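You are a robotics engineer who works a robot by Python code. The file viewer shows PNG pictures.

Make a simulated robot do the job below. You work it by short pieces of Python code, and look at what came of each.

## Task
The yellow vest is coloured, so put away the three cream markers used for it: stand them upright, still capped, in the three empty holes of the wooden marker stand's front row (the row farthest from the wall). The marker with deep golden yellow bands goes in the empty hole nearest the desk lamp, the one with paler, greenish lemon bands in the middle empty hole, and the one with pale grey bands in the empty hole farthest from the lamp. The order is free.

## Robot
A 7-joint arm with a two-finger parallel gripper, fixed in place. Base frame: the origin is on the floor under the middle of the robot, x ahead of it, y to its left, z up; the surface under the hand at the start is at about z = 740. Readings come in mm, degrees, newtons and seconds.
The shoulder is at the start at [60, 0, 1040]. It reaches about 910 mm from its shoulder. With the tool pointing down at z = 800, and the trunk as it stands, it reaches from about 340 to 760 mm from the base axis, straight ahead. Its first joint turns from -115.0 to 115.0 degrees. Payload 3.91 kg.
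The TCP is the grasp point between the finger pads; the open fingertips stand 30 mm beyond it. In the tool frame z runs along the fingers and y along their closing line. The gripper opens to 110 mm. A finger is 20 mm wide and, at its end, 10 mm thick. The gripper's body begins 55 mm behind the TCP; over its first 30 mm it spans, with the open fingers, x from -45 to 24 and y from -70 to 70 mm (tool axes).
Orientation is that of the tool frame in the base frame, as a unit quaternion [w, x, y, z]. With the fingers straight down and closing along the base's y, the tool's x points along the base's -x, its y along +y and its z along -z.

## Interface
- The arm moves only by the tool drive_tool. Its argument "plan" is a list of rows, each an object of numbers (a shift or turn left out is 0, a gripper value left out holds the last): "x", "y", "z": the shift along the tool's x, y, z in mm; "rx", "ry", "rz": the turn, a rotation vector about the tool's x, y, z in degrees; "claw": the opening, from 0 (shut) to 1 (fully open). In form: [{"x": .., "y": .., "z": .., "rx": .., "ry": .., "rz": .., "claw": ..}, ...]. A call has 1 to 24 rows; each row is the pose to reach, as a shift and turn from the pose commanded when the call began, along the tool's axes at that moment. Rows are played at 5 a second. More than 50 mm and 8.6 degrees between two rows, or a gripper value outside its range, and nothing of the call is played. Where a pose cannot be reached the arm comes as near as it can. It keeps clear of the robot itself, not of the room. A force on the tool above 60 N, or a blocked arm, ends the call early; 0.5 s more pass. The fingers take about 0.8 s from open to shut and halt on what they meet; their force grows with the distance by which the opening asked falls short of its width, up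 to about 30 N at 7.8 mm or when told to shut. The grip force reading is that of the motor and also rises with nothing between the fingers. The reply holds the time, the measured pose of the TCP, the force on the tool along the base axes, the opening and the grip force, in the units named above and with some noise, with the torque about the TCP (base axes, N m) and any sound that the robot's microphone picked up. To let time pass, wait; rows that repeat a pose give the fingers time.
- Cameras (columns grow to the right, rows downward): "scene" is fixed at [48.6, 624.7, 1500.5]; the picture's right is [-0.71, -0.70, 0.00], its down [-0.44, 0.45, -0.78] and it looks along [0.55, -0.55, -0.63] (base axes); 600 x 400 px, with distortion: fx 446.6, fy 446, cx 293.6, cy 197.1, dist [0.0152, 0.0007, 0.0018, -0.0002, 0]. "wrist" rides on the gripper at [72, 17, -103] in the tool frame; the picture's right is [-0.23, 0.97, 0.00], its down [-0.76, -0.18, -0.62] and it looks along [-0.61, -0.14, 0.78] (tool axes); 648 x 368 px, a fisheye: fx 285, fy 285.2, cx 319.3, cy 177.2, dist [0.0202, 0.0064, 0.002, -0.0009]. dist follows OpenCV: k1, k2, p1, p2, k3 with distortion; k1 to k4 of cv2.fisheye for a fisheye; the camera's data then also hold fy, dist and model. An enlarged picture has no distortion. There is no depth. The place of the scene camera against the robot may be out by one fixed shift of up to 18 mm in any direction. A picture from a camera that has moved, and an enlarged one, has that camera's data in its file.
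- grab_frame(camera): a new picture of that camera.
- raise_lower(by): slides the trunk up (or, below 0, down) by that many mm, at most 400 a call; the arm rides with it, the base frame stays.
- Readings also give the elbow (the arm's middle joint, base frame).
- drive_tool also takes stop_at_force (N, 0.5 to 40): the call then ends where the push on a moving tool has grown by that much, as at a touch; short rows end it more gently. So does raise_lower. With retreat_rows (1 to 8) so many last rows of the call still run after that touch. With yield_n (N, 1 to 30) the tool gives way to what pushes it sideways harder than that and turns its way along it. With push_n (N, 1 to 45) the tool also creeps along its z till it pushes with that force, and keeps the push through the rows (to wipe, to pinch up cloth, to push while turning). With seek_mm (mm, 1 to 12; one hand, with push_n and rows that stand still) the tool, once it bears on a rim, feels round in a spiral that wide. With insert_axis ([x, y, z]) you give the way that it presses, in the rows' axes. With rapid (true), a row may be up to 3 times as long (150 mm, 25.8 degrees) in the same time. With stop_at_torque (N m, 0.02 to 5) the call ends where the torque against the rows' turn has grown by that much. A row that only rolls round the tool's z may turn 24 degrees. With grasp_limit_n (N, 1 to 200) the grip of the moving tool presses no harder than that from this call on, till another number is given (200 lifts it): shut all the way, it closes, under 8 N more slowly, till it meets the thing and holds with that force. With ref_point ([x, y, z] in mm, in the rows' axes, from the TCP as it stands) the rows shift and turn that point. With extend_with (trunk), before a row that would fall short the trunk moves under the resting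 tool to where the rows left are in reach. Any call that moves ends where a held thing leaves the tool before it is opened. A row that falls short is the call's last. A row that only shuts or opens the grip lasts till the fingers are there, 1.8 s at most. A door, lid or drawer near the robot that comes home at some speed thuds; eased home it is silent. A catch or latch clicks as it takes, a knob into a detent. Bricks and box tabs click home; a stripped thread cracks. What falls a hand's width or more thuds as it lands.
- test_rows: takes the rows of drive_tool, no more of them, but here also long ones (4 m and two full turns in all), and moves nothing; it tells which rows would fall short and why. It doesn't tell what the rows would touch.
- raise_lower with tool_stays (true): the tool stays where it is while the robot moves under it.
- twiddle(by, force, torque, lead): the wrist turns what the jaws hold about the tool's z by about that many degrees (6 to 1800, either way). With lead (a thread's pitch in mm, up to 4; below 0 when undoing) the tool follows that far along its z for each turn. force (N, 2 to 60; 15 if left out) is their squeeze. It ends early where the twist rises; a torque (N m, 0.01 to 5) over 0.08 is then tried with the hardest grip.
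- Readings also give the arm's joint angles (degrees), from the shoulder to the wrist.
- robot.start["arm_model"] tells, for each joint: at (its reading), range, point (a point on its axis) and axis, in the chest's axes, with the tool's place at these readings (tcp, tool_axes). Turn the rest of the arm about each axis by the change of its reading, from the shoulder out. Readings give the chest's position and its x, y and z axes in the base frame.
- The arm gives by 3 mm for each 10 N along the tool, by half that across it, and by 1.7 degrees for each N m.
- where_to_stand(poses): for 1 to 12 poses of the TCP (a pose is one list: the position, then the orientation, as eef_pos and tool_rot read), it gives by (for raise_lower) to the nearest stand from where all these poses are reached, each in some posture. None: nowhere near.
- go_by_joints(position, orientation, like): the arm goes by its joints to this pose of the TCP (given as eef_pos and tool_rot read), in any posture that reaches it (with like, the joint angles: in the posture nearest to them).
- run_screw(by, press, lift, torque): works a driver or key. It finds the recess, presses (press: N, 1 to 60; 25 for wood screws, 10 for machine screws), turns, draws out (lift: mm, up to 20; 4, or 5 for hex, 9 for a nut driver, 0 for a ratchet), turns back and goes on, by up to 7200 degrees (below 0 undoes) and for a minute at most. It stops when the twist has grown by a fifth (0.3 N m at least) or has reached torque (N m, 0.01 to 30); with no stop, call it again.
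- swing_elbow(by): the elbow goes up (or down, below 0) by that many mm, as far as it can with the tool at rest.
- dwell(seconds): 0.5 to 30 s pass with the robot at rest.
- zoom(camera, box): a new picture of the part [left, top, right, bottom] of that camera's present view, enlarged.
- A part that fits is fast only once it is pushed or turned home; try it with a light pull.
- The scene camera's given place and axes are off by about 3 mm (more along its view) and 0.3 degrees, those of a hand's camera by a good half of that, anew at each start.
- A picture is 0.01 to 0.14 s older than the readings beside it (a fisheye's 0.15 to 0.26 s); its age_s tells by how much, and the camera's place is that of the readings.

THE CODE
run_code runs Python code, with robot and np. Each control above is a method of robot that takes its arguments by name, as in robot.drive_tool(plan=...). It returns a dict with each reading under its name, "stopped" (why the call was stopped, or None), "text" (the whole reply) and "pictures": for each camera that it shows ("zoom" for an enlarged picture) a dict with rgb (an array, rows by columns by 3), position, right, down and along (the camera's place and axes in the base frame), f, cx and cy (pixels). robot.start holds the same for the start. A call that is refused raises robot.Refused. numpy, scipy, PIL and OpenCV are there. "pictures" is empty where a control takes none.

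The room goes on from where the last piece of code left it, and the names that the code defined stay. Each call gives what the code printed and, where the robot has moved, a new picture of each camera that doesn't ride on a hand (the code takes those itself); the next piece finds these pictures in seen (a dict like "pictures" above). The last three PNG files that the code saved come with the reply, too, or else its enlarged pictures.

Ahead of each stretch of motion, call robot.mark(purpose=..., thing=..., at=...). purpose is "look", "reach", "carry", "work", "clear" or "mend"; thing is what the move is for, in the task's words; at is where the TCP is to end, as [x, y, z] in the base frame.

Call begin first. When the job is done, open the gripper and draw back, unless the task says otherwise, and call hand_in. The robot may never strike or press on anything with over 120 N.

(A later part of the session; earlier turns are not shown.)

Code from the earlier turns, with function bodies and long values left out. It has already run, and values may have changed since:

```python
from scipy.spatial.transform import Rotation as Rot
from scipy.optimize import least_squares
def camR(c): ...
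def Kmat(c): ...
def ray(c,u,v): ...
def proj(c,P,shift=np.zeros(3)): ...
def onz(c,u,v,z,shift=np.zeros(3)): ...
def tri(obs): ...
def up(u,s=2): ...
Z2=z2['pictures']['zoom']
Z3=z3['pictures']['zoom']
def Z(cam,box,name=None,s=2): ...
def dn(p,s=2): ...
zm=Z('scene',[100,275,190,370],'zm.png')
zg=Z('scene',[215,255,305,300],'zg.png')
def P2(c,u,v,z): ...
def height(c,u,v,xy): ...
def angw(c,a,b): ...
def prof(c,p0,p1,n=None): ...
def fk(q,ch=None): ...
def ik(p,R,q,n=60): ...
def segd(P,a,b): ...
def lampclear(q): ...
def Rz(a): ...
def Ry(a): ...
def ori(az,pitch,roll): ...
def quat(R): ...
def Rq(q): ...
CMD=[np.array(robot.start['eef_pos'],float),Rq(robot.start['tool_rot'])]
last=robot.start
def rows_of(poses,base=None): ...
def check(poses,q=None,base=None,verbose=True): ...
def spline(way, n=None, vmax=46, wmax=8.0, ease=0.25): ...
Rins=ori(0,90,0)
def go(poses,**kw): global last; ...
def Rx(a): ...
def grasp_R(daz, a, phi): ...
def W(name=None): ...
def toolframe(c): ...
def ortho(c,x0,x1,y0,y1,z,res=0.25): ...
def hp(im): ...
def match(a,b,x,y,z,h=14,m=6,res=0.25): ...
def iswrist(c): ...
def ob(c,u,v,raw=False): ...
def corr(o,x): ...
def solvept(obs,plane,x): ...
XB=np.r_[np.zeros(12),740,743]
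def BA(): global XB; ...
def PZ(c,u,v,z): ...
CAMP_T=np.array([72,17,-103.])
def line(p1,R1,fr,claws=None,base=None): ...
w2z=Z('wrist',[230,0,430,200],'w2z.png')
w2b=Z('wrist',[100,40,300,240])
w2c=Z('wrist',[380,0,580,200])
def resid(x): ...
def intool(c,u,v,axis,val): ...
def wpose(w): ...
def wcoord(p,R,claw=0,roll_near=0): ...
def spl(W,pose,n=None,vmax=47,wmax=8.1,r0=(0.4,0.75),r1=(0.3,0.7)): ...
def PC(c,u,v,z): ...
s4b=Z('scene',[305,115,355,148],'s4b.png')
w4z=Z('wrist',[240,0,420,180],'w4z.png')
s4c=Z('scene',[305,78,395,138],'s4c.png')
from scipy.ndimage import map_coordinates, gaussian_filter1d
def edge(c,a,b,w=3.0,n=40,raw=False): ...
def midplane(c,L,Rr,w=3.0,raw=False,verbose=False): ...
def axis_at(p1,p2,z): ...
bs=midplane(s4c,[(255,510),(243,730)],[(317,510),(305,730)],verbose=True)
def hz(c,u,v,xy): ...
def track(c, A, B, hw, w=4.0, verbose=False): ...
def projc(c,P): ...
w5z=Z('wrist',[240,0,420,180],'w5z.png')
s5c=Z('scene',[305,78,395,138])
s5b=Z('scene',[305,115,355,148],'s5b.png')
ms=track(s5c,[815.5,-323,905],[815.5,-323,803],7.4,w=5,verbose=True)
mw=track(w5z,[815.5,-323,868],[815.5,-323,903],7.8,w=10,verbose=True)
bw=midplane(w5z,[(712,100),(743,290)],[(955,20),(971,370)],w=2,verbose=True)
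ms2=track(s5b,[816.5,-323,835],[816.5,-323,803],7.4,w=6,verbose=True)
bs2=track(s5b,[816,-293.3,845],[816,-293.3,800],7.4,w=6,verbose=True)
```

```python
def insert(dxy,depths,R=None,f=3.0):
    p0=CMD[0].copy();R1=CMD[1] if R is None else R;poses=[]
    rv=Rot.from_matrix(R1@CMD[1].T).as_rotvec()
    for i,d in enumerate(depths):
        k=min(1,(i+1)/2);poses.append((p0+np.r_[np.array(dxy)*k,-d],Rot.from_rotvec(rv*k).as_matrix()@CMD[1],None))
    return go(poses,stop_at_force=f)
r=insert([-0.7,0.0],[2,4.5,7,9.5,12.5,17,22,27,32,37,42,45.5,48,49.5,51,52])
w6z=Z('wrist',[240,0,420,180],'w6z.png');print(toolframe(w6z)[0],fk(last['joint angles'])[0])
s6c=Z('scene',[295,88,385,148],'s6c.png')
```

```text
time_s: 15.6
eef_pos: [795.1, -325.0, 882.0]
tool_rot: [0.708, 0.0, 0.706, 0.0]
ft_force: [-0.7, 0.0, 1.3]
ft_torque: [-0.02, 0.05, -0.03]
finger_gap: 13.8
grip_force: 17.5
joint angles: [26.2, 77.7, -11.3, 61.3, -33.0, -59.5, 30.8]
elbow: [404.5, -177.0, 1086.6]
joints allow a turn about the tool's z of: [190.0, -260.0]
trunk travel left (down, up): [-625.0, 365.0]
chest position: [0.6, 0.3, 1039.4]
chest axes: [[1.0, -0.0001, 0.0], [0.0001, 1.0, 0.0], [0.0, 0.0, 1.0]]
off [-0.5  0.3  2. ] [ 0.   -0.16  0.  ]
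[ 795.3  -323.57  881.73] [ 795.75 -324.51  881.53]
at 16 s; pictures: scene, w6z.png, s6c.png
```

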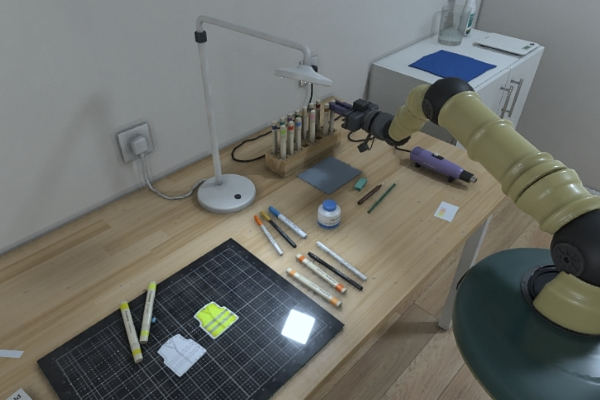

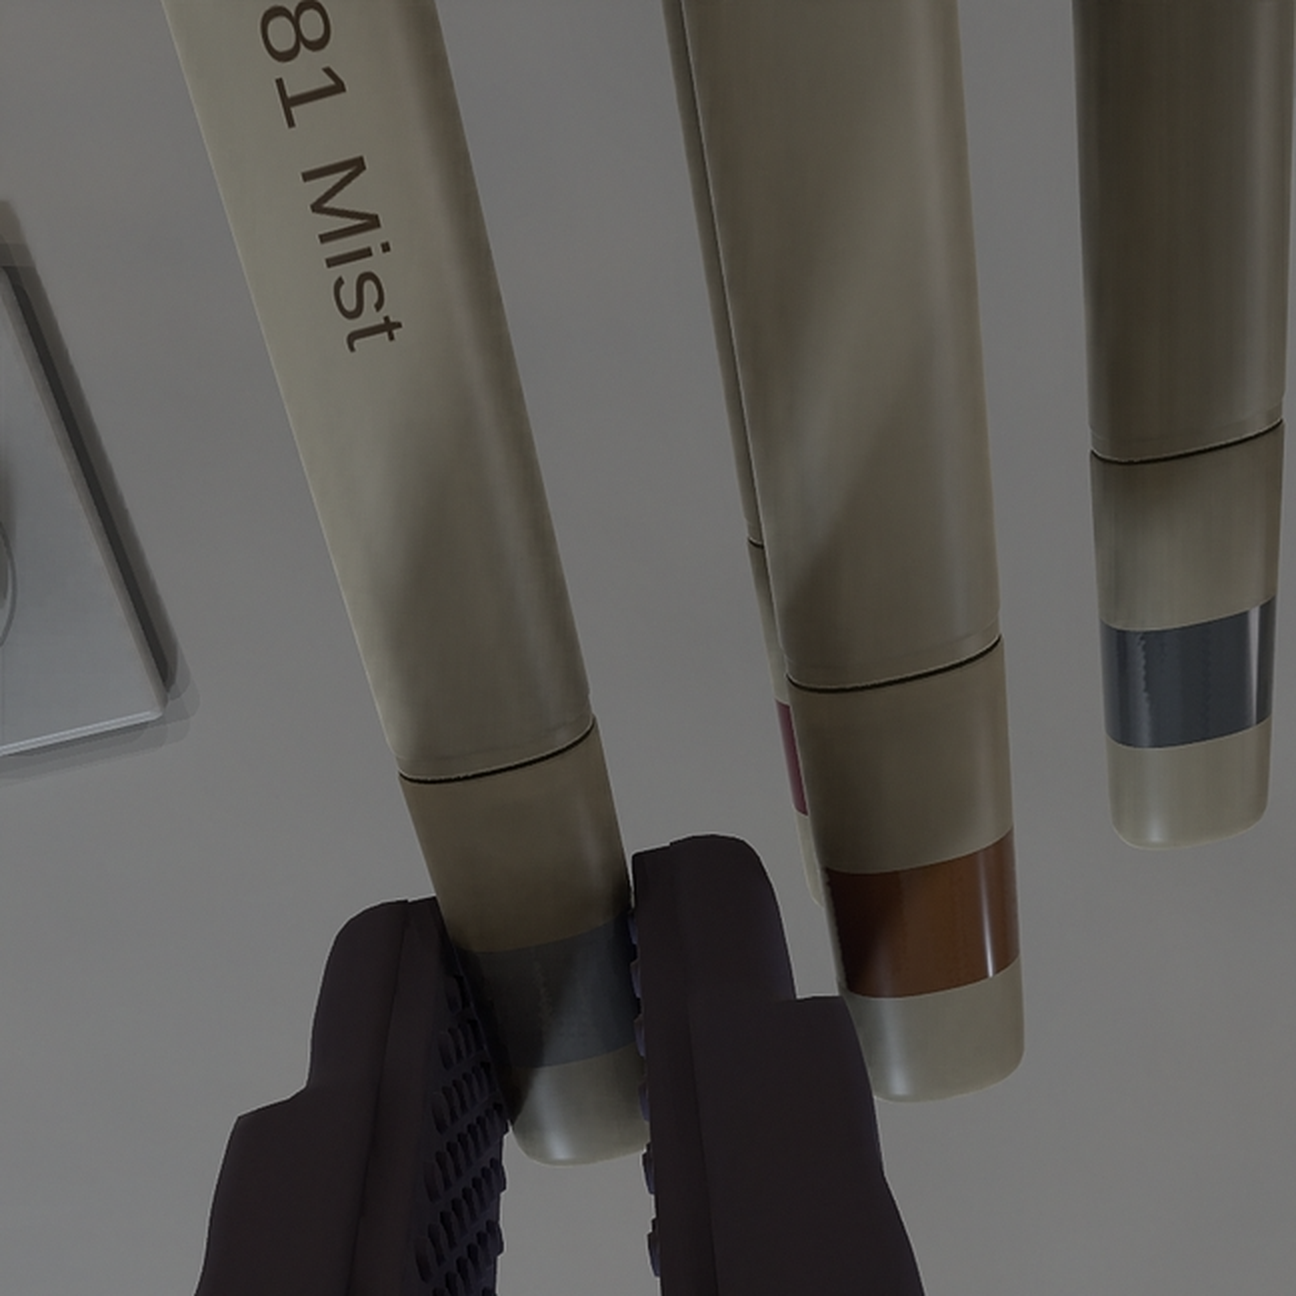

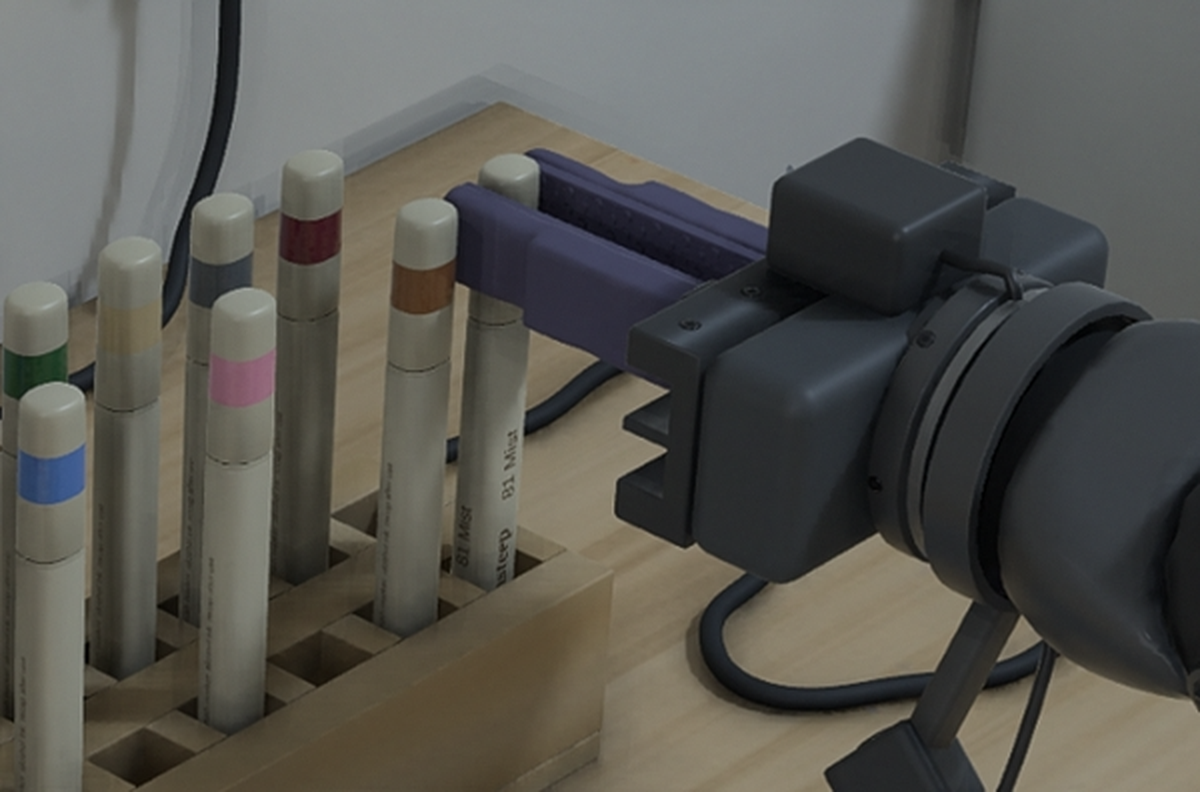

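```python
ZM=746.3;ZA=ZM+6.3
def lying(c,L,Rr,w=3):
    o,n,_=midplane(c,L,Rr,w=w);A=np.array([n[0],n[1]]);k=np.linalg.norm(A);return A/k,(n@o-n[2]*ZA)/k
def foot(ln,P): n,c=ln;return np.r_[P[:2]-n*(n@P[:2]-c),ZA]
lm=lying(zm,[(403,300),(480,575)],[(468,285),(544,555)]);ll=lying(zm,[(620,130),(575,405)],[(685,130),(642,410)])
for nm,ln,cap,seam,bot in [('mim',lm,(550,708),(515,577),(418,230)),('lem',ll,(586,558),(607,421),(663,66))]:
    a,s_,b=[foot(ln,PZ(zm,*uv,ZA)) for uv in (cap,seam,bot)]
    print(nm,a,s_,b,np.linalg.norm(a-b),np.linalg.norm(a-s_),np.degrees(np.arctan2(*(b-a)[1::-1])))
    if nm=='mim': MC,MD=a,(b-a)/np.linalg.norm(b-a)
    else: LC,LD=a,(b-a)/np.linalg.norm(b-a)
print('lemon end in mimosa frame',(LC-MC)@MD,np.cross(MD,LC-MC)[2])
Rm=grasp_R(np.degrees(np.arctan2(MD[1],MD[0])),17,0)
gm=MC+MD*12-Rm@np.array([0,0,27.4]);print(gm,np.linalg.norm(gm-205*Rm[:,2]-[60.5,0,1039.6]))
hm=gm+np.array([-4,-3,48])
qh,e=ik(hm,Rm,[-46,70,0,35,10,65,-118]);print(qh,e)
def jpose(w): 
    p,R,_,_=fk(w[:7]);return (p,R,float(np.clip(w[7],0,1)))
p0,R0=CMD
qb,_=ik(p0+[-45,0,6],R0,last['joint angles']);print(qb)
way=[np.r_[qb,0.168],[10,48,-6,118,-8,-68,8,0.25],[-14,32,-2,134,-1,-40,-35,0.3],[-36,38,0,110,0,5,-85,0.3],np.r_[qh,0.3]]
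ps=spl(way,jpose,r0=(0.8,))
q=check(ps,q=qb,base=(p0+[-45,0,6],R0));print(len(ps))
```

```text
mim [570.41 498.29 752.6 ] [605.23 486.99 752.6 ] [709.34 453.19 752.6 ] 146.06125567372877 36.60965955964866 -17.984982487593143
lem [598.1  472.89 752.6 ] [627.09 449.92 752.6 ] [712.18 382.5  752.6 ] 145.5472912311722 36.98834666459313 -38.391390705256214
lemon end in mimosa frame 34.1805864058604 -15.615100443666647
[574.21 497.06 778.8 ] 691.7930398677364
[ -52.77   74.07  -13.96   40.11   -2.63   59.71 -111.17] 1.24526536386966e-07
[ 27.26  72.51 -11.85  74.62 -33.06 -67.27  27.21]
[ 742.2 -292.9  901.1] step 37 mm 4.2 deg q [ 24.  67. -10.  85. -27. -67.  24.] err 0.000 lamp 164
[ 725.1 -252.3  914.8] step 46 mm 4.3 deg q [ 21.  61.  -8.  96. -21. -68.  20.] err 0.000 lamp 139
[ 704.9 -212.3  925.8] step 46 mm 3.1 deg q [ 17.  56.  -8. 105. -15. -68.  16.] err 0.000 lamp 117
[ 685.6 -171.8  936.9] step 46 mm 2.5 deg q [ 13.  52.  -7. 113. -11. -68.  13.] err 0.000 lamp 100
[ 673.2 -129.7  950.7] step 46 mm 3.6 deg q [  9.  48.  -7. 118.  -8. -68.   9.] err 0.000 lamp 85
[663.6 -86.6 962.9] step 46 mm 5.5 deg q [  4.  44.  -7. 122.  -6. -67.   4.] err 0.000 lamp 74
[650.4 -45.4 968.6] step 44 mm 6.9 deg q [ -1.  41.  -8. 126.  -5. -64.  -2.] err 0.000 lamp 58
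[635.1  -8.9 968.7] step 39 mm 7.6 deg q [ -5.  38.  -9. 128.  -4. -60.  -7.] err 0.000 lamp 44
[618.9  22.6 965.1] step 36 mm 7.8 deg q [ -9.  36.  -9. 131.  -4. -56. -12.] err 0.000 lamp 40
[602.5  50.5 959. ] step 33 mm 7.9 deg q [-13.  34. -10. 132.  -4. -51. -17.] err 0.000 lamp 45
[586.4  75.7 951. ] step 31 mm 7.9 deg q [-17.  33. -10. 133.  -5. -47. -21.] err 0.000 lamp 56
[571.1  99.  941.4] step 29 mm 7.9 deg q [-20.  33. -11. 134.  -5. -42. -25.] err 0.000 lamp 69
[557.8 121.3 930.5] step 28 mm 7.9 deg q [-23.  32. -11. 134.  -6. -38. -29.] err 0.000 lamp 84
[546.9 143.  921.1] step 26 mm 8.0 deg q [-26.  33. -12. 133.  -7. -34. -33.] err 0.000 lamp 96
[538.6 164.5 913.7] step 24 mm 8.0 deg q [-29.  33. -12. 132.  -9. -30. -37.] err 0.000 lamp 106
[532.7 186.5 907.8] step 23 mm 8.0 deg q [-31.  33. -12. 130. -11. -26. -40.] err 0.000 lamp 114
[528.8 209.2 903.4] step 23 mm 8.0 deg q [-34.  34. -12. 128. -14. -22. -43.] err 0.000 lamp 121
[526.1 232.8 900.2] step 24 mm 8.0 deg q [-35.  35. -11. 125. -17. -17. -46.] err 0.000 lamp 128
[523.9 257.5 898.1] step 25 mm 8.0 deg q [-36.  35.  -9. 121. -21. -12. -48.] err 0.000 lamp 136
[521.2 283.1 896.7] step 26 mm 8.0 deg q [-36.  36.  -5. 118. -25.  -6. -50.] err 0.000 lamp 146
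[517.1 309.3 896. ] step 27 mm 8.0 deg q [-34.  37.   0. 113. -29.   0. -52.] err 0.000 lamp 158
[511.3 335.6 895.6] step 27 mm 7.9 deg q [-31.  39.   7. 109. -32.   8. -56.] err 0.000 lamp 171
[515.8 363.3 890.7] step 28 mm 7.9 deg q [-29.  42.  14. 101. -34.  17. -61.] err 0.000 lamp 178
[531.5 391.9 880.7] step 34 mm 7.9 deg q [-29.  48.  18.  91. -36.  27. -68.] err 0.000 lamp 179
[550.8 419.5 867.3] step 36 mm 7.8 deg q [-30.  55.  21.  79. -37.  37. -75.] err 0.000 lamp 178
[566.7 445.6 852.9] step 34 mm 7.9 deg q [-33.  61.  22.  66. -38.  47. -83.] err 0.000 lamp 185
[574.1 470.4 839.1] step 29 mm 7.9 deg q [-37.  68.  22.  53. -40.  56. -90.] err 0.000 lamp 203
[572.6 487.1 830.3] step 19 mm 5.6 deg q [-40.  73.  22.  44. -41.  62. -95.] err 0.000 lamp 224
[570.2 494.1 826.8] step 8 mm 2.4 deg q [-42.  75.  22.  40. -41.  65. -98.] err 0.000 lamp 234
29
at 16 s; pictures: none, as the robot has not moved
```

```python
def lowclear(p,R):
    pts=[p+R@np.array(v) for v in [(0,0,30),(24,70,-55),(24,-70,-55),(-45,70,-85),(-45,-70,-85),(24,70,-110),(24,-70,-110)]]
    return min(min(x[2] for x in pts),(p+R@CAMP_T)[2]-28)
def plan_back(pb,Rb,qb,end,vias,claw0=0.168,claw1=0.3,**kw):
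    wa=wcoord(pb,Rb,claw0);we=wcoord(end[0],end[1],claw1,roll_near=180)
    return spl([wa]+[list(v)+[claw1] for v in vias]+[we],wpose,vmax=48.5,wmax=8.45,**kw),wa,we
pb=p0+[-55,0,8];qb,_=ik(pb,R0,last['joint angles'])
ps,wa,we=plan_back(pb,R0,qb,(hm,Rm),[[-24,440,935,80,14,32],[0,340,985,62,1,68],[30,400,1035,38,-3,92],[45,570,1035,19,-24,130]],r0=(0.5,),r1=(0.45,))
print(np.round(wa,1),np.round(we,1))
q=check(ps,q=qb,base=(pb,R0));print(len(ps),[int(lowclear(p,R)) for p,R,_ in ps])
```

```text
[-34.4 575.8 888.   90.   34.4   0.    0.2] [  48.5  683.9 1022.8   17.   -66.5  180.     0.3]
[ 730.7 -315.4  890.1] step 14 mm 4.2 deg q [ 26.  69. -13.  83. -30. -70.  21.] err 0.000 lamp 175
[ 710.6 -292.8  893.9] step 30 mm 8.4 deg q [ 22.  65. -15.  93. -24. -71.  10.] err 0.000 lamp 154
[ 690.6 -266.4  896.8] step 33 mm 8.4 deg q [ 17.  62. -17. 101. -19. -72.   1.] err 0.000 lamp 132
[ 671.9 -236.1  898.8] step 36 mm 8.3 deg q [ 12.  59. -19. 109. -15. -73.  -7.] err 0.000 lamp 110
[ 656.2 -201.9  899.5] step 38 mm 8.3 deg q [  6.  57. -21. 115. -12. -72. -15.] err 0.000 lamp 90
[ 640.7 -164.   898.7] step 41 mm 8.1 deg q [  1.  54. -23. 121. -10. -72. -22.] err 0.000 lamp 75
[ 624.6 -124.6  897.1] step 43 mm 8.0 deg q [ -5.  53. -25. 126.  -9. -71. -28.] err 0.000 lamp 68
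[608.7 -85.3 894.8] step 42 mm 8.0 deg q [-11.  51. -26. 130.  -8. -69. -34.] err 0.000 lamp 70
[594.4 -46.4 892.2] step 42 mm 8.1 deg q [-16.  50. -27. 133.  -8. -67. -39.] err 0.000 lamp 77
[583.5  -7.7 889.5] step 40 mm 8.1 deg q [-21.  48. -28. 135.  -8. -64. -44.] err 0.000 lamp 87
[577.   32.  887.4] step 40 mm 8.1 deg q [-26.  46. -28. 135.  -9. -59. -48.] err 0.000 lamp 96
[570.3  74.1 886.6] step 43 mm 8.0 deg q [-31.  45. -28. 134. -11. -53. -51.] err 0.000 lamp 104
[562.1 116.8 886.2] step 43 mm 7.9 deg q [-35.  43. -27. 133. -13. -46. -54.] err 0.000 lamp 111
[552.1 158.9 885.4] step 43 mm 7.9 deg q [-39.  41. -26. 131. -15. -40. -55.] err 0.000 lamp 119
[540.4 199.2 883. ] step 42 mm 8.0 deg q [-43.  41. -25. 129. -18. -33. -57.] err 0.000 lamp 130
[527.7 235.9 878.3] step 39 mm 8.2 deg q [-45.  40. -23. 126. -21. -27. -58.] err 0.000 lamp 145
[515.7 267.8 870.4] step 35 mm 8.3 deg q [-47.  41. -21. 123. -25. -21. -60.] err 0.000 lamp 162
[509.4 300.4 861.1] step 34 mm 8.3 deg q [-47.  42. -16. 118. -30. -12. -60.] err 0.000 lamp 180
[508.6 336.  852.5] step 37 mm 8.3 deg q [-44.  44.  -7. 110. -36.   0. -60.] err 0.000 lamp 197
[512.5 374.8 845.8] step 40 mm 8.2 deg q [-39.  47.   4. 100. -39.  14. -65.] err 0.000 lamp 207
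[521.9 415.6 841.8] step 42 mm 8.0 deg q [-37.  52.  12.  88. -39.  26. -73.] err 0.000 lamp 211
[539.7 452.7 837.9] step 41 mm 8.0 deg q [-38.  59.  16.  74. -39.  39. -82.] err 0.000 lamp 214
[561.3 481.7 830.2] step 37 mm 8.3 deg q [-41.  68.  18.  54. -39.  55. -92.] err 0.000 lamp 224
[570.2 494.1 826.8] step 16 mm 3.8 deg q [-43.  75.  19.  40. -38.  64. -98.] err 0.000 lamp 238
24 [790, 797, 805, 814, 823, 832, 841, 847, 847, 848, 851, 856, 862, 865, 861, 855, 846, 835, 825, 818, 813, 809, 801, 798]
at 16 s; pictures: none, as the robot has not moved
```

```python
robot.mark(purpose='clear',thing='marker with pale grey bands',at=[float(v) for v in pb])
r=go([(p0,R0,0.168),(p0+[-6,0,0.5],R0,0.168),(p0+[-22,0,2],R0,0.168),(p0+[-43,0,5.5],R0,0.168),(pb,R0,0.168)])
s7=Z('scene',[275,88,365,148],'s7.png')
w7=W('w7.png')
ps,wa,we=plan_back(pb,R0,qb,(hm,Rm),[[-24,440,935,80,14,32],[0,340,985,62,1,68],[30,400,1035,38,-3,92],[45,570,1035,19,-24,130]],r0=(0.5,),r1=(0.45,))
check(ps,verbose=False)
print(len(ps),robot.test_rows(plan=rows_of(ps))['text'])
```

```text
time_s: 17.5
eef_pos: [738.8, -323.7, 886.5]
tool_rot: [0.707, 0.001, 0.707, -0.001]
ft_force: [-0.3, 0.2, 0.4]
ft_torque: [0.01, -0.01, -0.01]
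finger_gap: 18.8
grip_force: 0.1
joint angles: [27.5, 71.4, -11.8, 77.6, -33.0, -68.9, 26.2]
elbow: [392.9, -182.4, 1130.5]
joints allow a turn about the tool's z of: [280.0, -260.0]
trunk travel left (down, up): [-625.0, 365.0]
chest position: [0.8, 0.3, 1039.4]
chest axes: [[1.0, -0.0001, -0.0003], [0.0001, 1.0, 0.0], [0.0003, 0.0, 1.0]]
off [-1.8  1.6 -1.5] [-0.   -0.   -0.16]
24 every row is in reach
at 18 s; pictures: scene, s7.png, w7.png
```

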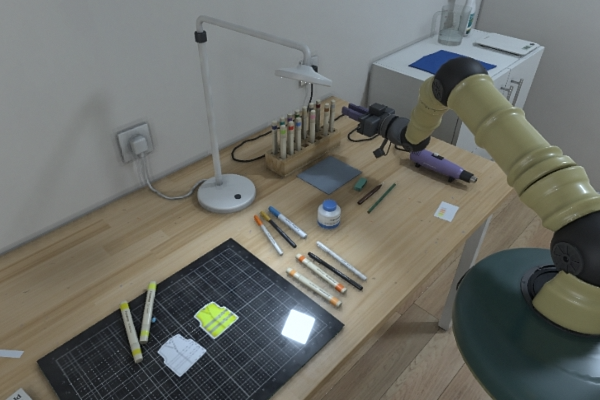

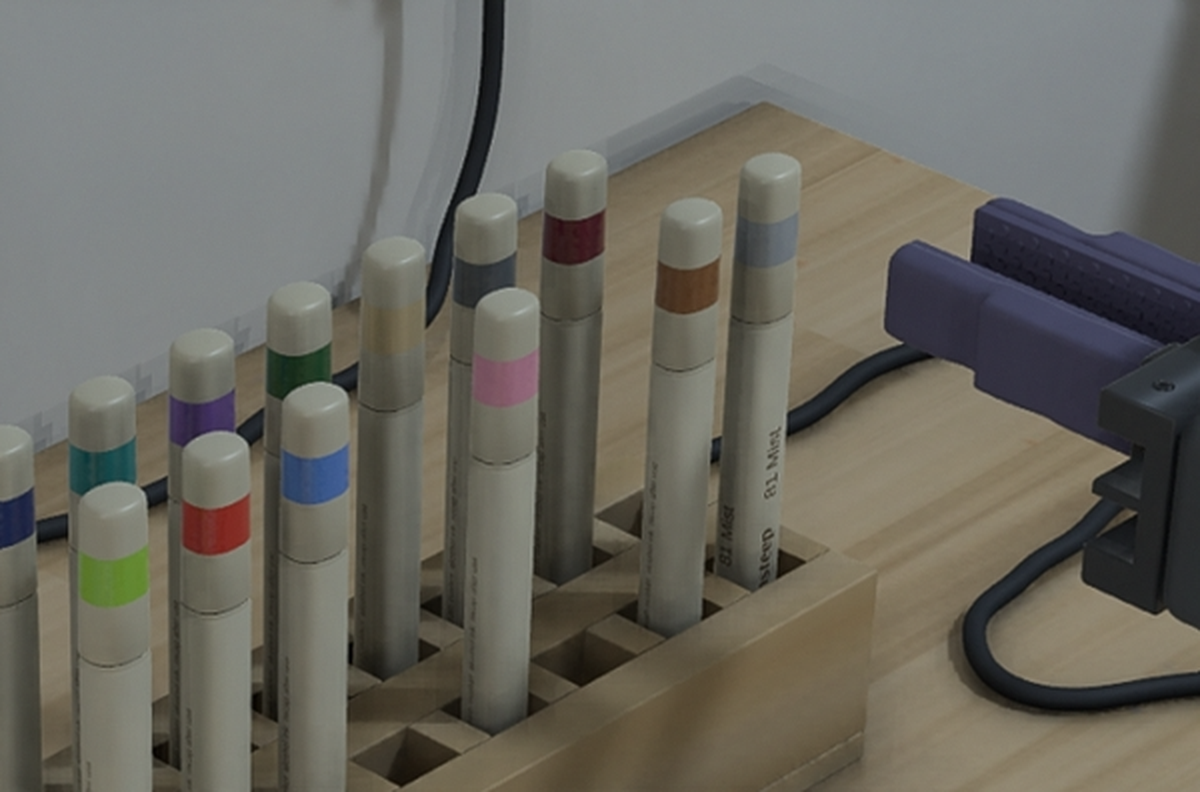

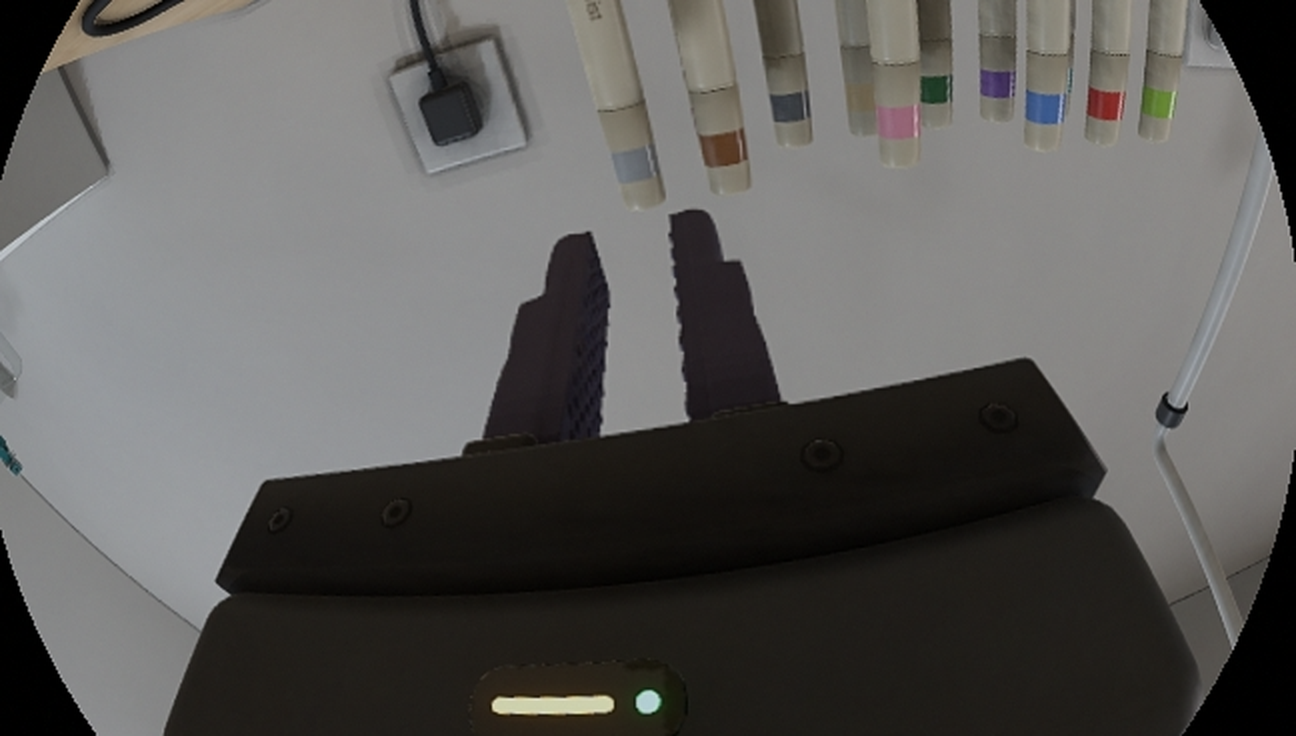

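```python
robot.mark(purpose='reach',thing='marker with deep golden yellow bands',at=[float(v) for v in gm])
r=go(ps)
w8=W('w8.png');w8z=Z('wrist',[230,0,430,200],'w8z.png');print(toolframe(w8z)[0],fk(last['joint angles'])[0])
```

```text
time_s: 22.9
eef_pos: [567.9, 494.7, 823.8]
tool_rot: [0.024, 0.977, -0.154, 0.144]
ft_force: [0.3, 0.0, 0.1]
ft_torque: [0.0, 0.0, -0.01]
finger_gap: 32.7
grip_force: 0.0
joint angles: [-43.3, 74.8, 18.1, 39.9, -37.2, 63.6, -98.8]
elbow: [331.6, 269.9, 1108.4]
joints allow a turn about the tool's z of: [290.0, -80.0]
trunk travel left (down, up): [-625.0, 365.0]
chest position: [-0.3, 0.6, 1041.1]
chest axes: [[1.0, -0.0001, -0.0001], [0.0001, 1.0, 0.0], [0.0001, 0.0, 1.0]]
off [-2.31  0.64 -3.  ] [-0.07  0.24  0.05]
[568.56 495.6  824.72] [568.23 495.75 823.13]
at 23 s; pictures: scene, w8.png, w8z.png
```

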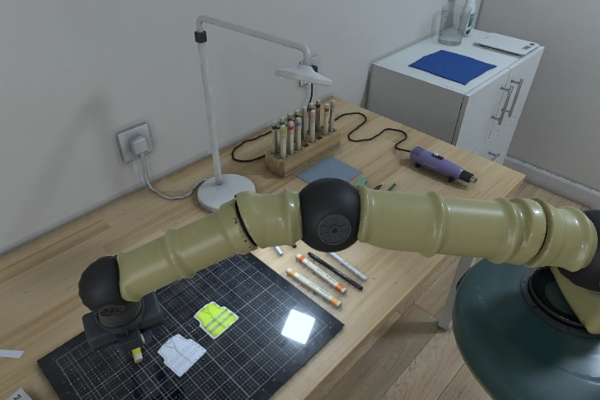

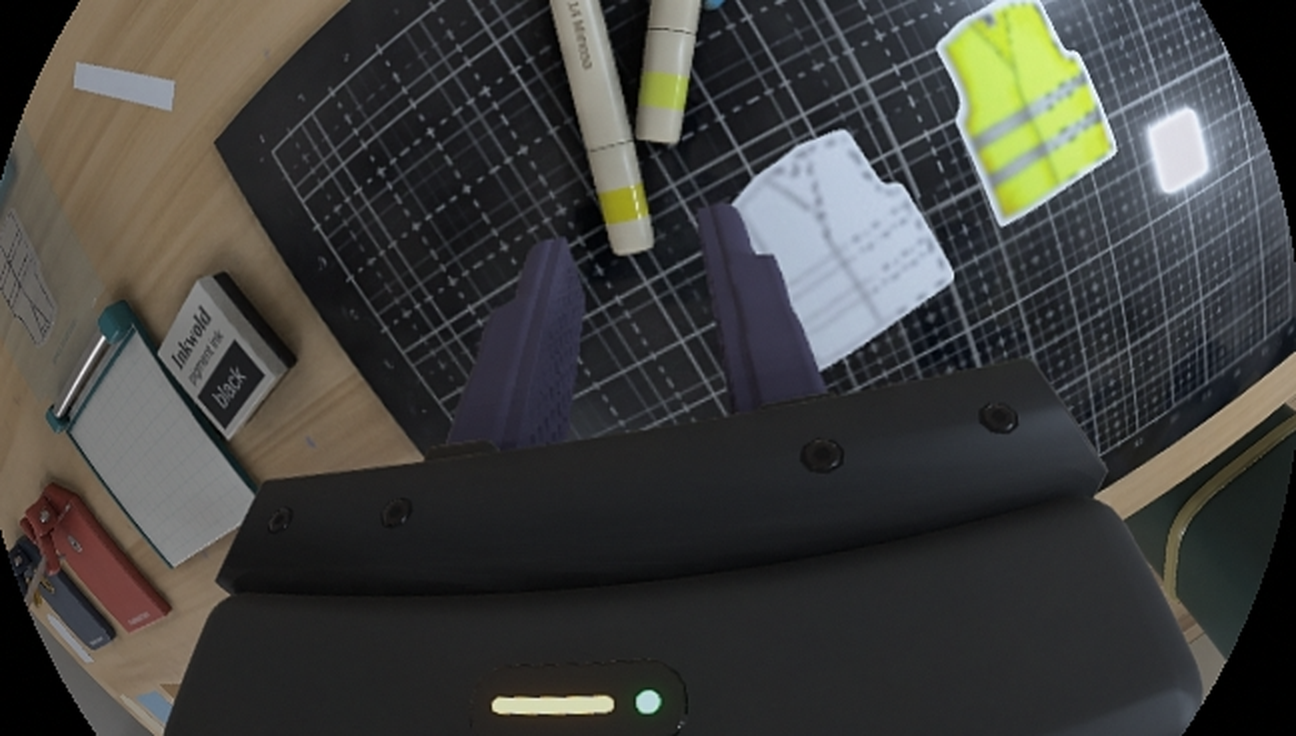

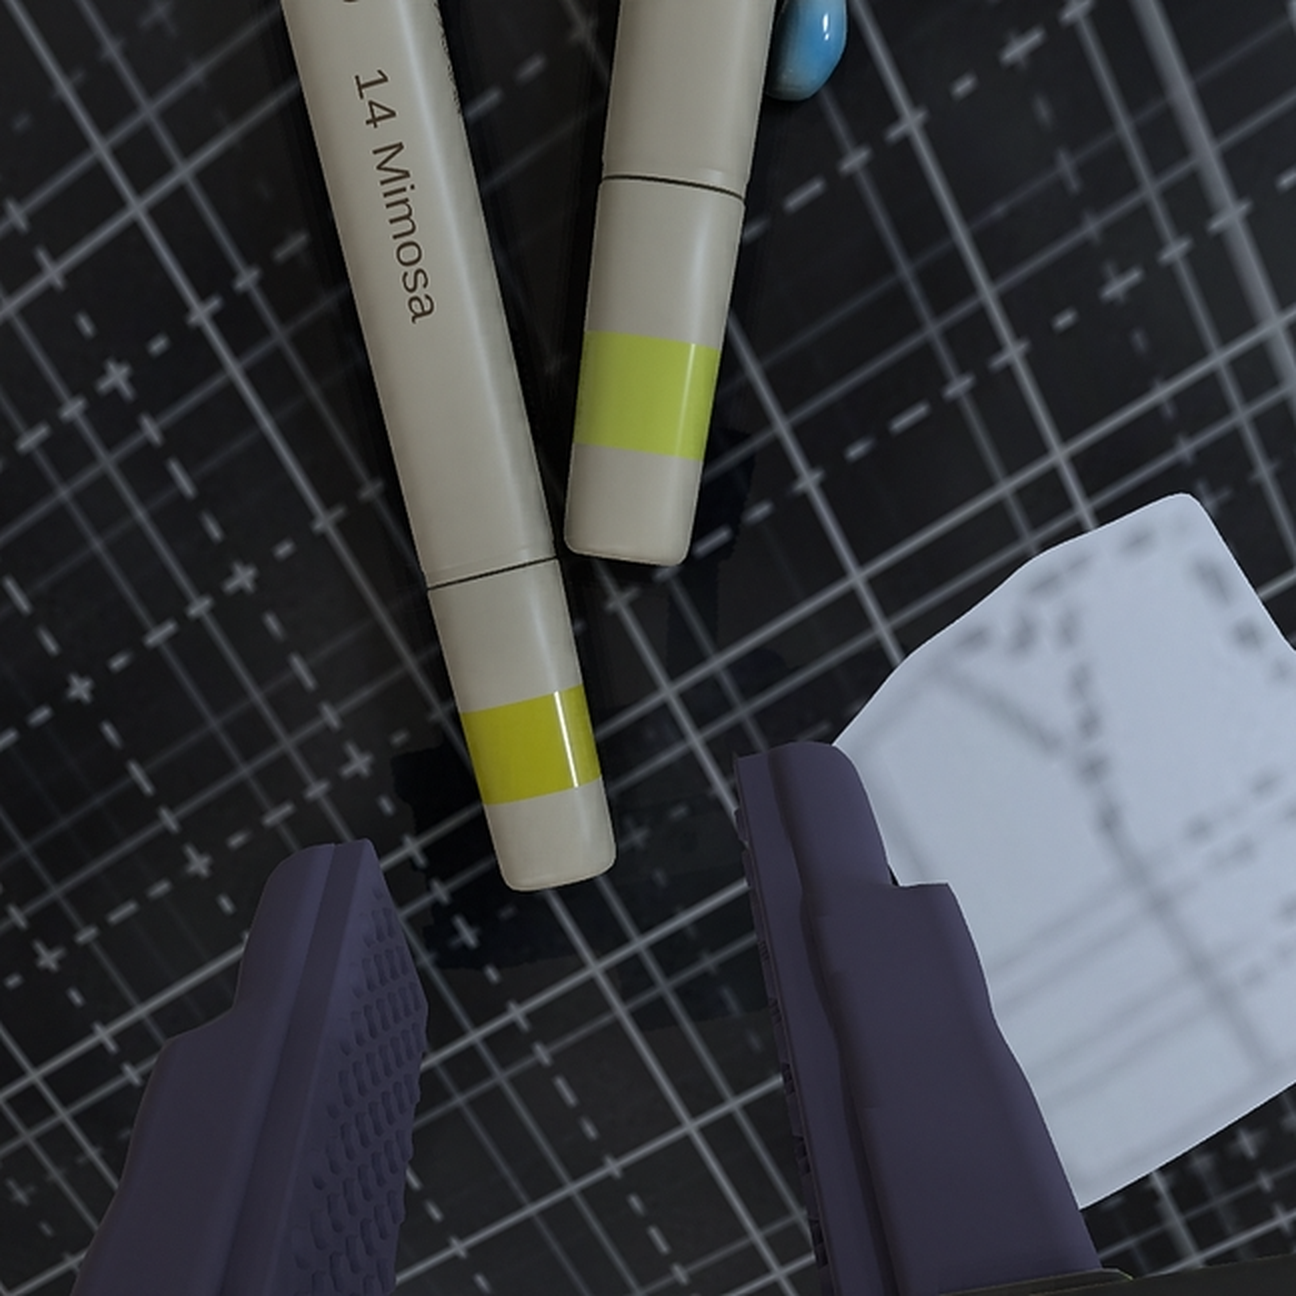

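```python
def locate(cs,xr,yr,refs=None):
    refs=refs or (zm,zg,Z2,Z3);obs=[]
    for x in xr:
      for y in yr:
        best=None
        for a in refs:
          for b in cs:
            m=match(a,b,x,y,743,h=10,m=7)
            if m and (best is None or m[0]>best[2][0]): best=(a,b,m)
        if best and best[2][0]>0.88:
            a,b,m=best;o,d=corr(ob(a,*m[2],raw=True),XB);P=o+d*(XB[13]-o[2])/d[2]
            obs.append((P,)+corr(ob(b,*m[3],raw=True),XB))
    def f(x):
        return np.concatenate([np.cross(P-o-x[:3],Rot.from_rotvec(np.radians(x[3:])).apply(d))/0.2 for P,o,d in obs]+[x[3:]/0.1])
    s=least_squares(f,np.zeros(6),loss='cauchy')
    print(len(obs),'pts, corr',s.x,'med',np.median(np.abs(s.fun)).round(2),'tool',toolframe(cs[0])[0]+s.x[:3])
    return s.x[:3]
locate([w2z,w2b,w2c],range(540,690,22),range(200,400,22))
w8b=Z('wrist',[380,0,560,180]);w8c=Z('wrist',[120,0,300,180])
d8=locate([w8z,w8b,w8c],range(500,680,20),range(380,600,20))
def lyingw(c,L,Rr,dl,za):
    o,n,_=midplane(c,L,Rr);o=o+dl;A=n[:2];k=np.linalg.norm(A);return A/k,(n@o-n[2]*za)/k
def PZd(c,u,v,z,dl):
    o,d=corr(ob(c,u,v),XB);o=o+dl;return o+d*(z-o[2])/d[2]
za_=XB[13]+6.3
ln=lyingw(w8z,[(284,10),(424,565)],[(437,10),(553,535)],d8,za_);a=foot(ln,PZd(w8z,563,884,za_,d8));print('mim',a,np.degrees(np.arctan(-ln[0][0]/ln[0][1])),foot(ln,PZd(w8z,492,574,za_,d8)))
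ln2=lyingw(w8z,[(620,10),(567,530)],[(771,10),(689,540)],d8,za_);a2=foot(ln2,PZd(w8z,625,562,za_,d8));print('lem',a2,np.degrees(np.arctan(-ln2[0][0]/ln2[0][1])),foot(ln2,PZd(w8z,673,188,za_,d8)))
```

```text
27 pts, corr [ 1.43  0.87  0.77 -0.04 -0.07  0.04] med 0.33 tool [610.54 250.43 776.98]
45 pts, corr [-4.16 -2.7  -0.32  0.59 -0.01 -0.49] med 0.15 tool [564.39 492.9  824.4 ]
mim [567.57 496.88 752.6 ] -17.481421996454483 [602.82 485.78 752.6 ]
lem [596.3 472.  752.6] -37.86845744261971 [625.65 449.18 752.6 ]
at 23 s; pictures: 117_zoom.png, 118_zoom.png
```

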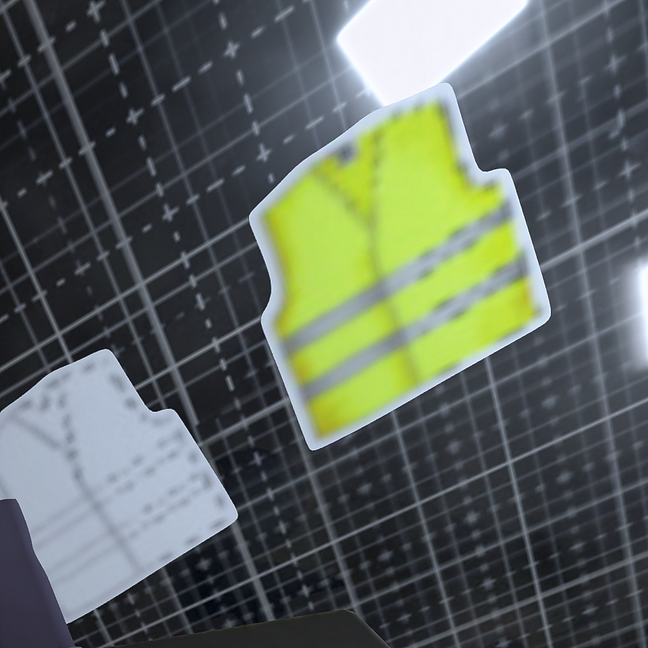

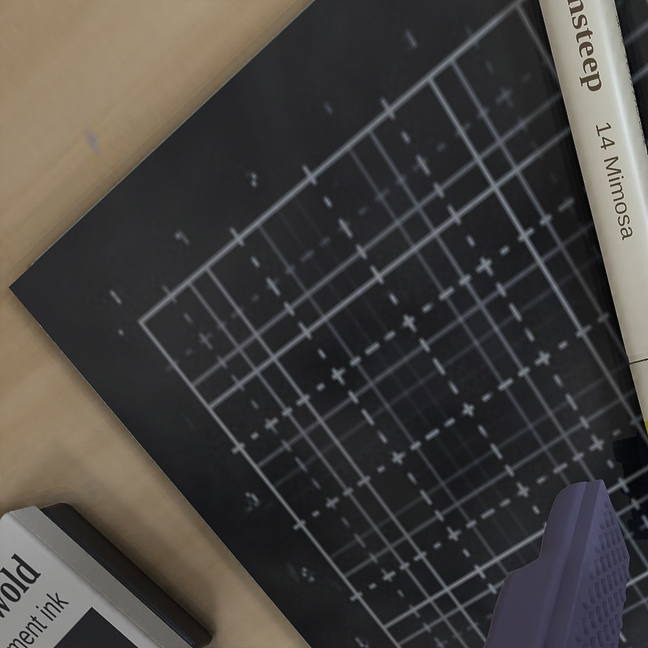

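```python
pt,Rt=toolframe(w8z);matz=pt[2]-77.3;Z0=np.zeros(3)
def foot(ln,P): n,c=ln;return np.r_[P[:2]-n*(n@P[:2]-c),P[2]]
ln=lyingw(w8z,[(284,10),(424,565)],[(437,10),(553,535)],Z0,matz+6.3);a=foot(ln,PZd(w8z,563,884,matz+6.3,Z0));az=np.degrees(np.arctan(-ln[0][0]/ln[0][1]))
Dm=np.array([np.cos(np.radians(az)),np.sin(np.radians(az)),0])
Rm=grasp_R(az,17,0);tgt=a+Dm*12.5-Rm@np.array([0,0.5,27.4]);tgt[2]=matz+32.7
delta=tgt-pt;print(a,az,tgt,delta,CMD[0]+delta)
ln2=lyingw(w8z,[(620,10),(567,530)],[(771,10),(689,540)],Z0,matz+6.3);LEM=foot(ln2,PZd(w8z,625,562,matz+6.3,Z0));LAZ=np.degrees(np.arctan(-ln2[0][0]/ln2[0][1]));print('lemon',LEM,LAZ)
g=CMD[0]+delta+[0.5,0,-0.3]
robot.mark(purpose='reach',thing='marker with deep golden yellow bands',at=[float(v) for v in g])
r=go(line(g,Rm,[0.22,0.57,0.83,0.95,1.0],[0.28,0.26,0.25,0.25,0.25]))
w9z=Z('wrist',[230,0,430,200],'w9z.png');w9b=Z('wrist',[380,0,560,180]);w9c=Z('wrist',[120,0,300,180])
print(toolframe(w9z)[0],fk(last['joint angles'],np.array(last['chest position']))[0])
d9=locate([w9z,w9b,w9c],range(500,680,20),range(380,600,20))
```

```text
[571.74 499.58 753.72] -17.481421996454483 [576.17 498.71 780.12] [  7.61   3.11 -44.6 ] [577.81 497.17 782.2 ]
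lemon [600.46 474.7  753.72] -37.86845744261971
time_s: 24.1
eef_pos: [577.7, 498.1, 780.5]
tool_rot: [0.024, 0.977, -0.153, 0.145]
ft_force: [0.3, -0.1, 0.3]
ft_torque: [-0.01, 0.02, 0.0]
finger_gap: 27.9
grip_force: 0.1
joint angles: [-44.0, 81.9, 17.9, 31.4, -37.1, 64.0, -101.0]
elbow: [333.0, 280.2, 1059.2]
joints allow a turn about the tool's z of: [290.0, -70.0]
trunk travel left (down, up): [-625.0, 365.0]
chest position: [-0.2, 0.9, 1041.1]
chest axes: [[1.0, -0.0001, -0.0003], [0.0001, 1.0, -0.0003], [0.0003, 0.0003, 1.0]]
off [-0.61  0.93 -1.4 ] [-0.11  0.13 -0.34]
[578.49 497.95 781.75] [576.77 498.69 782.19]
36 pts, corr [-3.26  0.7   1.64  0.01 -0.06  0.07] med 0.19 tool [575.23 498.65 783.39]
at 24 s; pictures: scene, w9z.png
```

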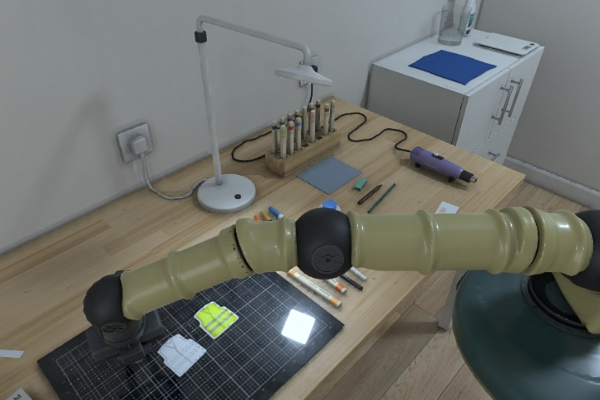

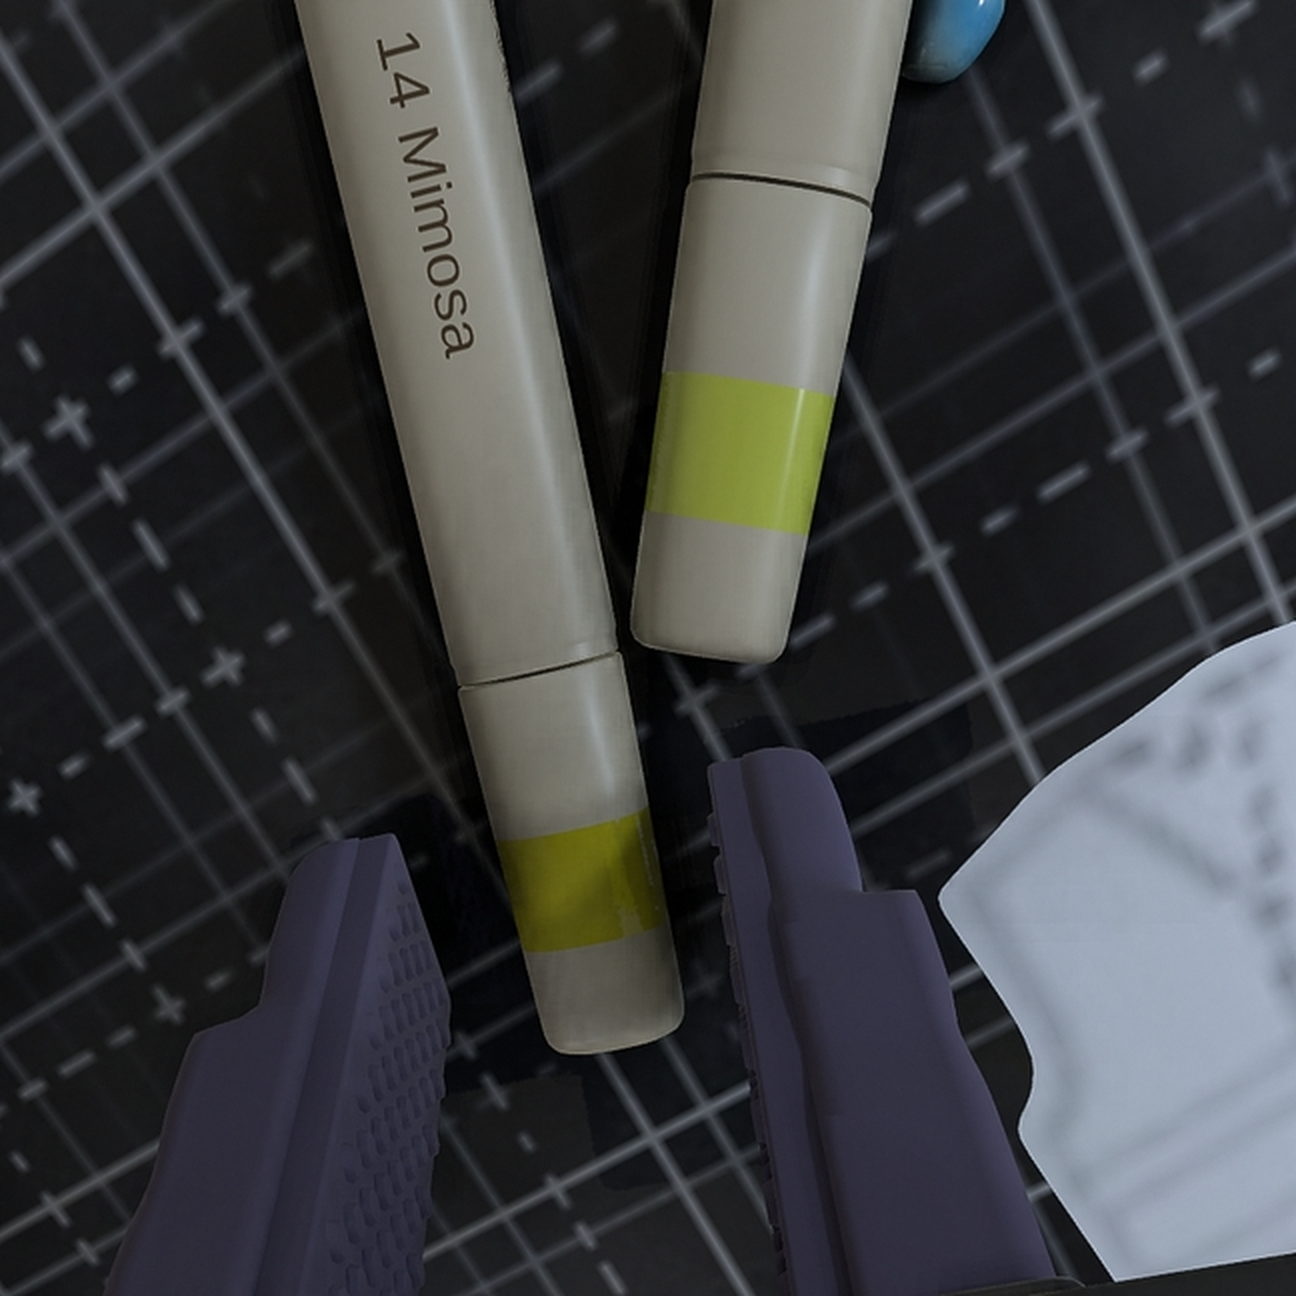

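```python
def in_tool_line(c,L,Rr,width):
    # 3-D points of a marker's axis (tool frame) from its outline and known width
    p,R=toolframe(c);out=[]
    eL=edge(c,*L);eR=edge(c,*Rr);o,n,ns=midplane(c,L,Rr)
    k=np.linalg.norm(ns[0]-ns[1]);e=(ns[0]-ns[1])/k
    for i in (0,1):
        d=corr(ob(c,*((eL[i]+eR[i])/2),raw=True),XB)[1];t=width/k/abs(d@e);out.append(R.T@(o+d*t-p))
    return np.array(out)
print('mist on mat, open',in_tool_line(w2z,[(194,10),(400,670)],[(442,10),(578,620)],15.5))
print('mist held',in_tool_line(w4z,[(166,10),(392,740)],[(438,10),(587,680)],15.5))
print('mimosa now',in_tool_line(w9z,[(297,10),(453,655)],[(493,10),(613,620)],15.5))
print('mimosa hover',in_tool_line(w8z,[(284,10),(424,565)],[(437,10),(553,535)],15.5))
pt,Rt=toolframe(w9z);print(Rt[2])
ln=lyingw(w9z,[(297,10),(453,655)],[(493,10),(613,620)],d9,za_);a=foot(ln,PZd(w9z,617,1047,za_,d9));print('cap end in tool',Rt.T@(a-pt-d9),np.degrees(np.arctan(-ln[0][0]/ln[0][1])),np.degrees(np.arctan2(Rt[1,0],Rt[0,0])))
```

```text
mist on mat, open [[71.15 -0.01 23.31]
 [28.06 -0.13 22.8 ]]
mist held [[70.14  0.87 22.74]
 [26.94  0.69 23.42]]
mimosa now [[69.57  2.24 51.18]
 [22.97  2.05 36.71]]
mimosa hover [[69.74 -5.32 93.17]
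 [19.5  -4.99 77.81]]
[ 0.29  0.   -0.96]
cap end in tool [-16.04   1.66  26.47] -18.10980240134648 -17.74469011378212
at 24 s; pictures: none, as the robot has not moved
```

```python
g=CMD[0]+Rm@np.array([0,1.0,0])+[0,0,-2.4]
r=go([(g,Rm,0.21),(g,Rm,0.21),(g,Rm,0.0)],grasp_limit_n=22)
w10z=Z('wrist',[230,0,430,200],'w10z.png')
```

```text
time_s: 25.3
eef_pos: [577.8, 497.1, 778.3]
tool_rot: [0.024, 0.977, -0.152, 0.145]
ft_force: [-0.4, -0.3, 0.7]
mean force: [-0.07, -0.09, -0.19]
ft_torque: [-0.02, 0.02, 0.0]
finger_gap: 13.7
grip_force: 21.9
joint angles: [-43.9, 82.5, 18.0, 30.6, -37.1, 64.2, -101.5]
elbow: [332.6, 276.6, 1060.5]
joints allow a turn about the tool's z of: [290.0, -70.0]
trunk travel left (down, up): [-625.0, 365.0]
chest position: [-0.3, 0.8, 1041.1]
chest axes: [[1.0, -0.0001, -0.0002], [0.0001, 1.0, -0.0002], [0.0002, 0.0002, 1.0]]
off [-0.21  0.88 -1.2 ] [-0.13  0.14 -0.23]
at 25 s; pictures: scene, w10z.png
```

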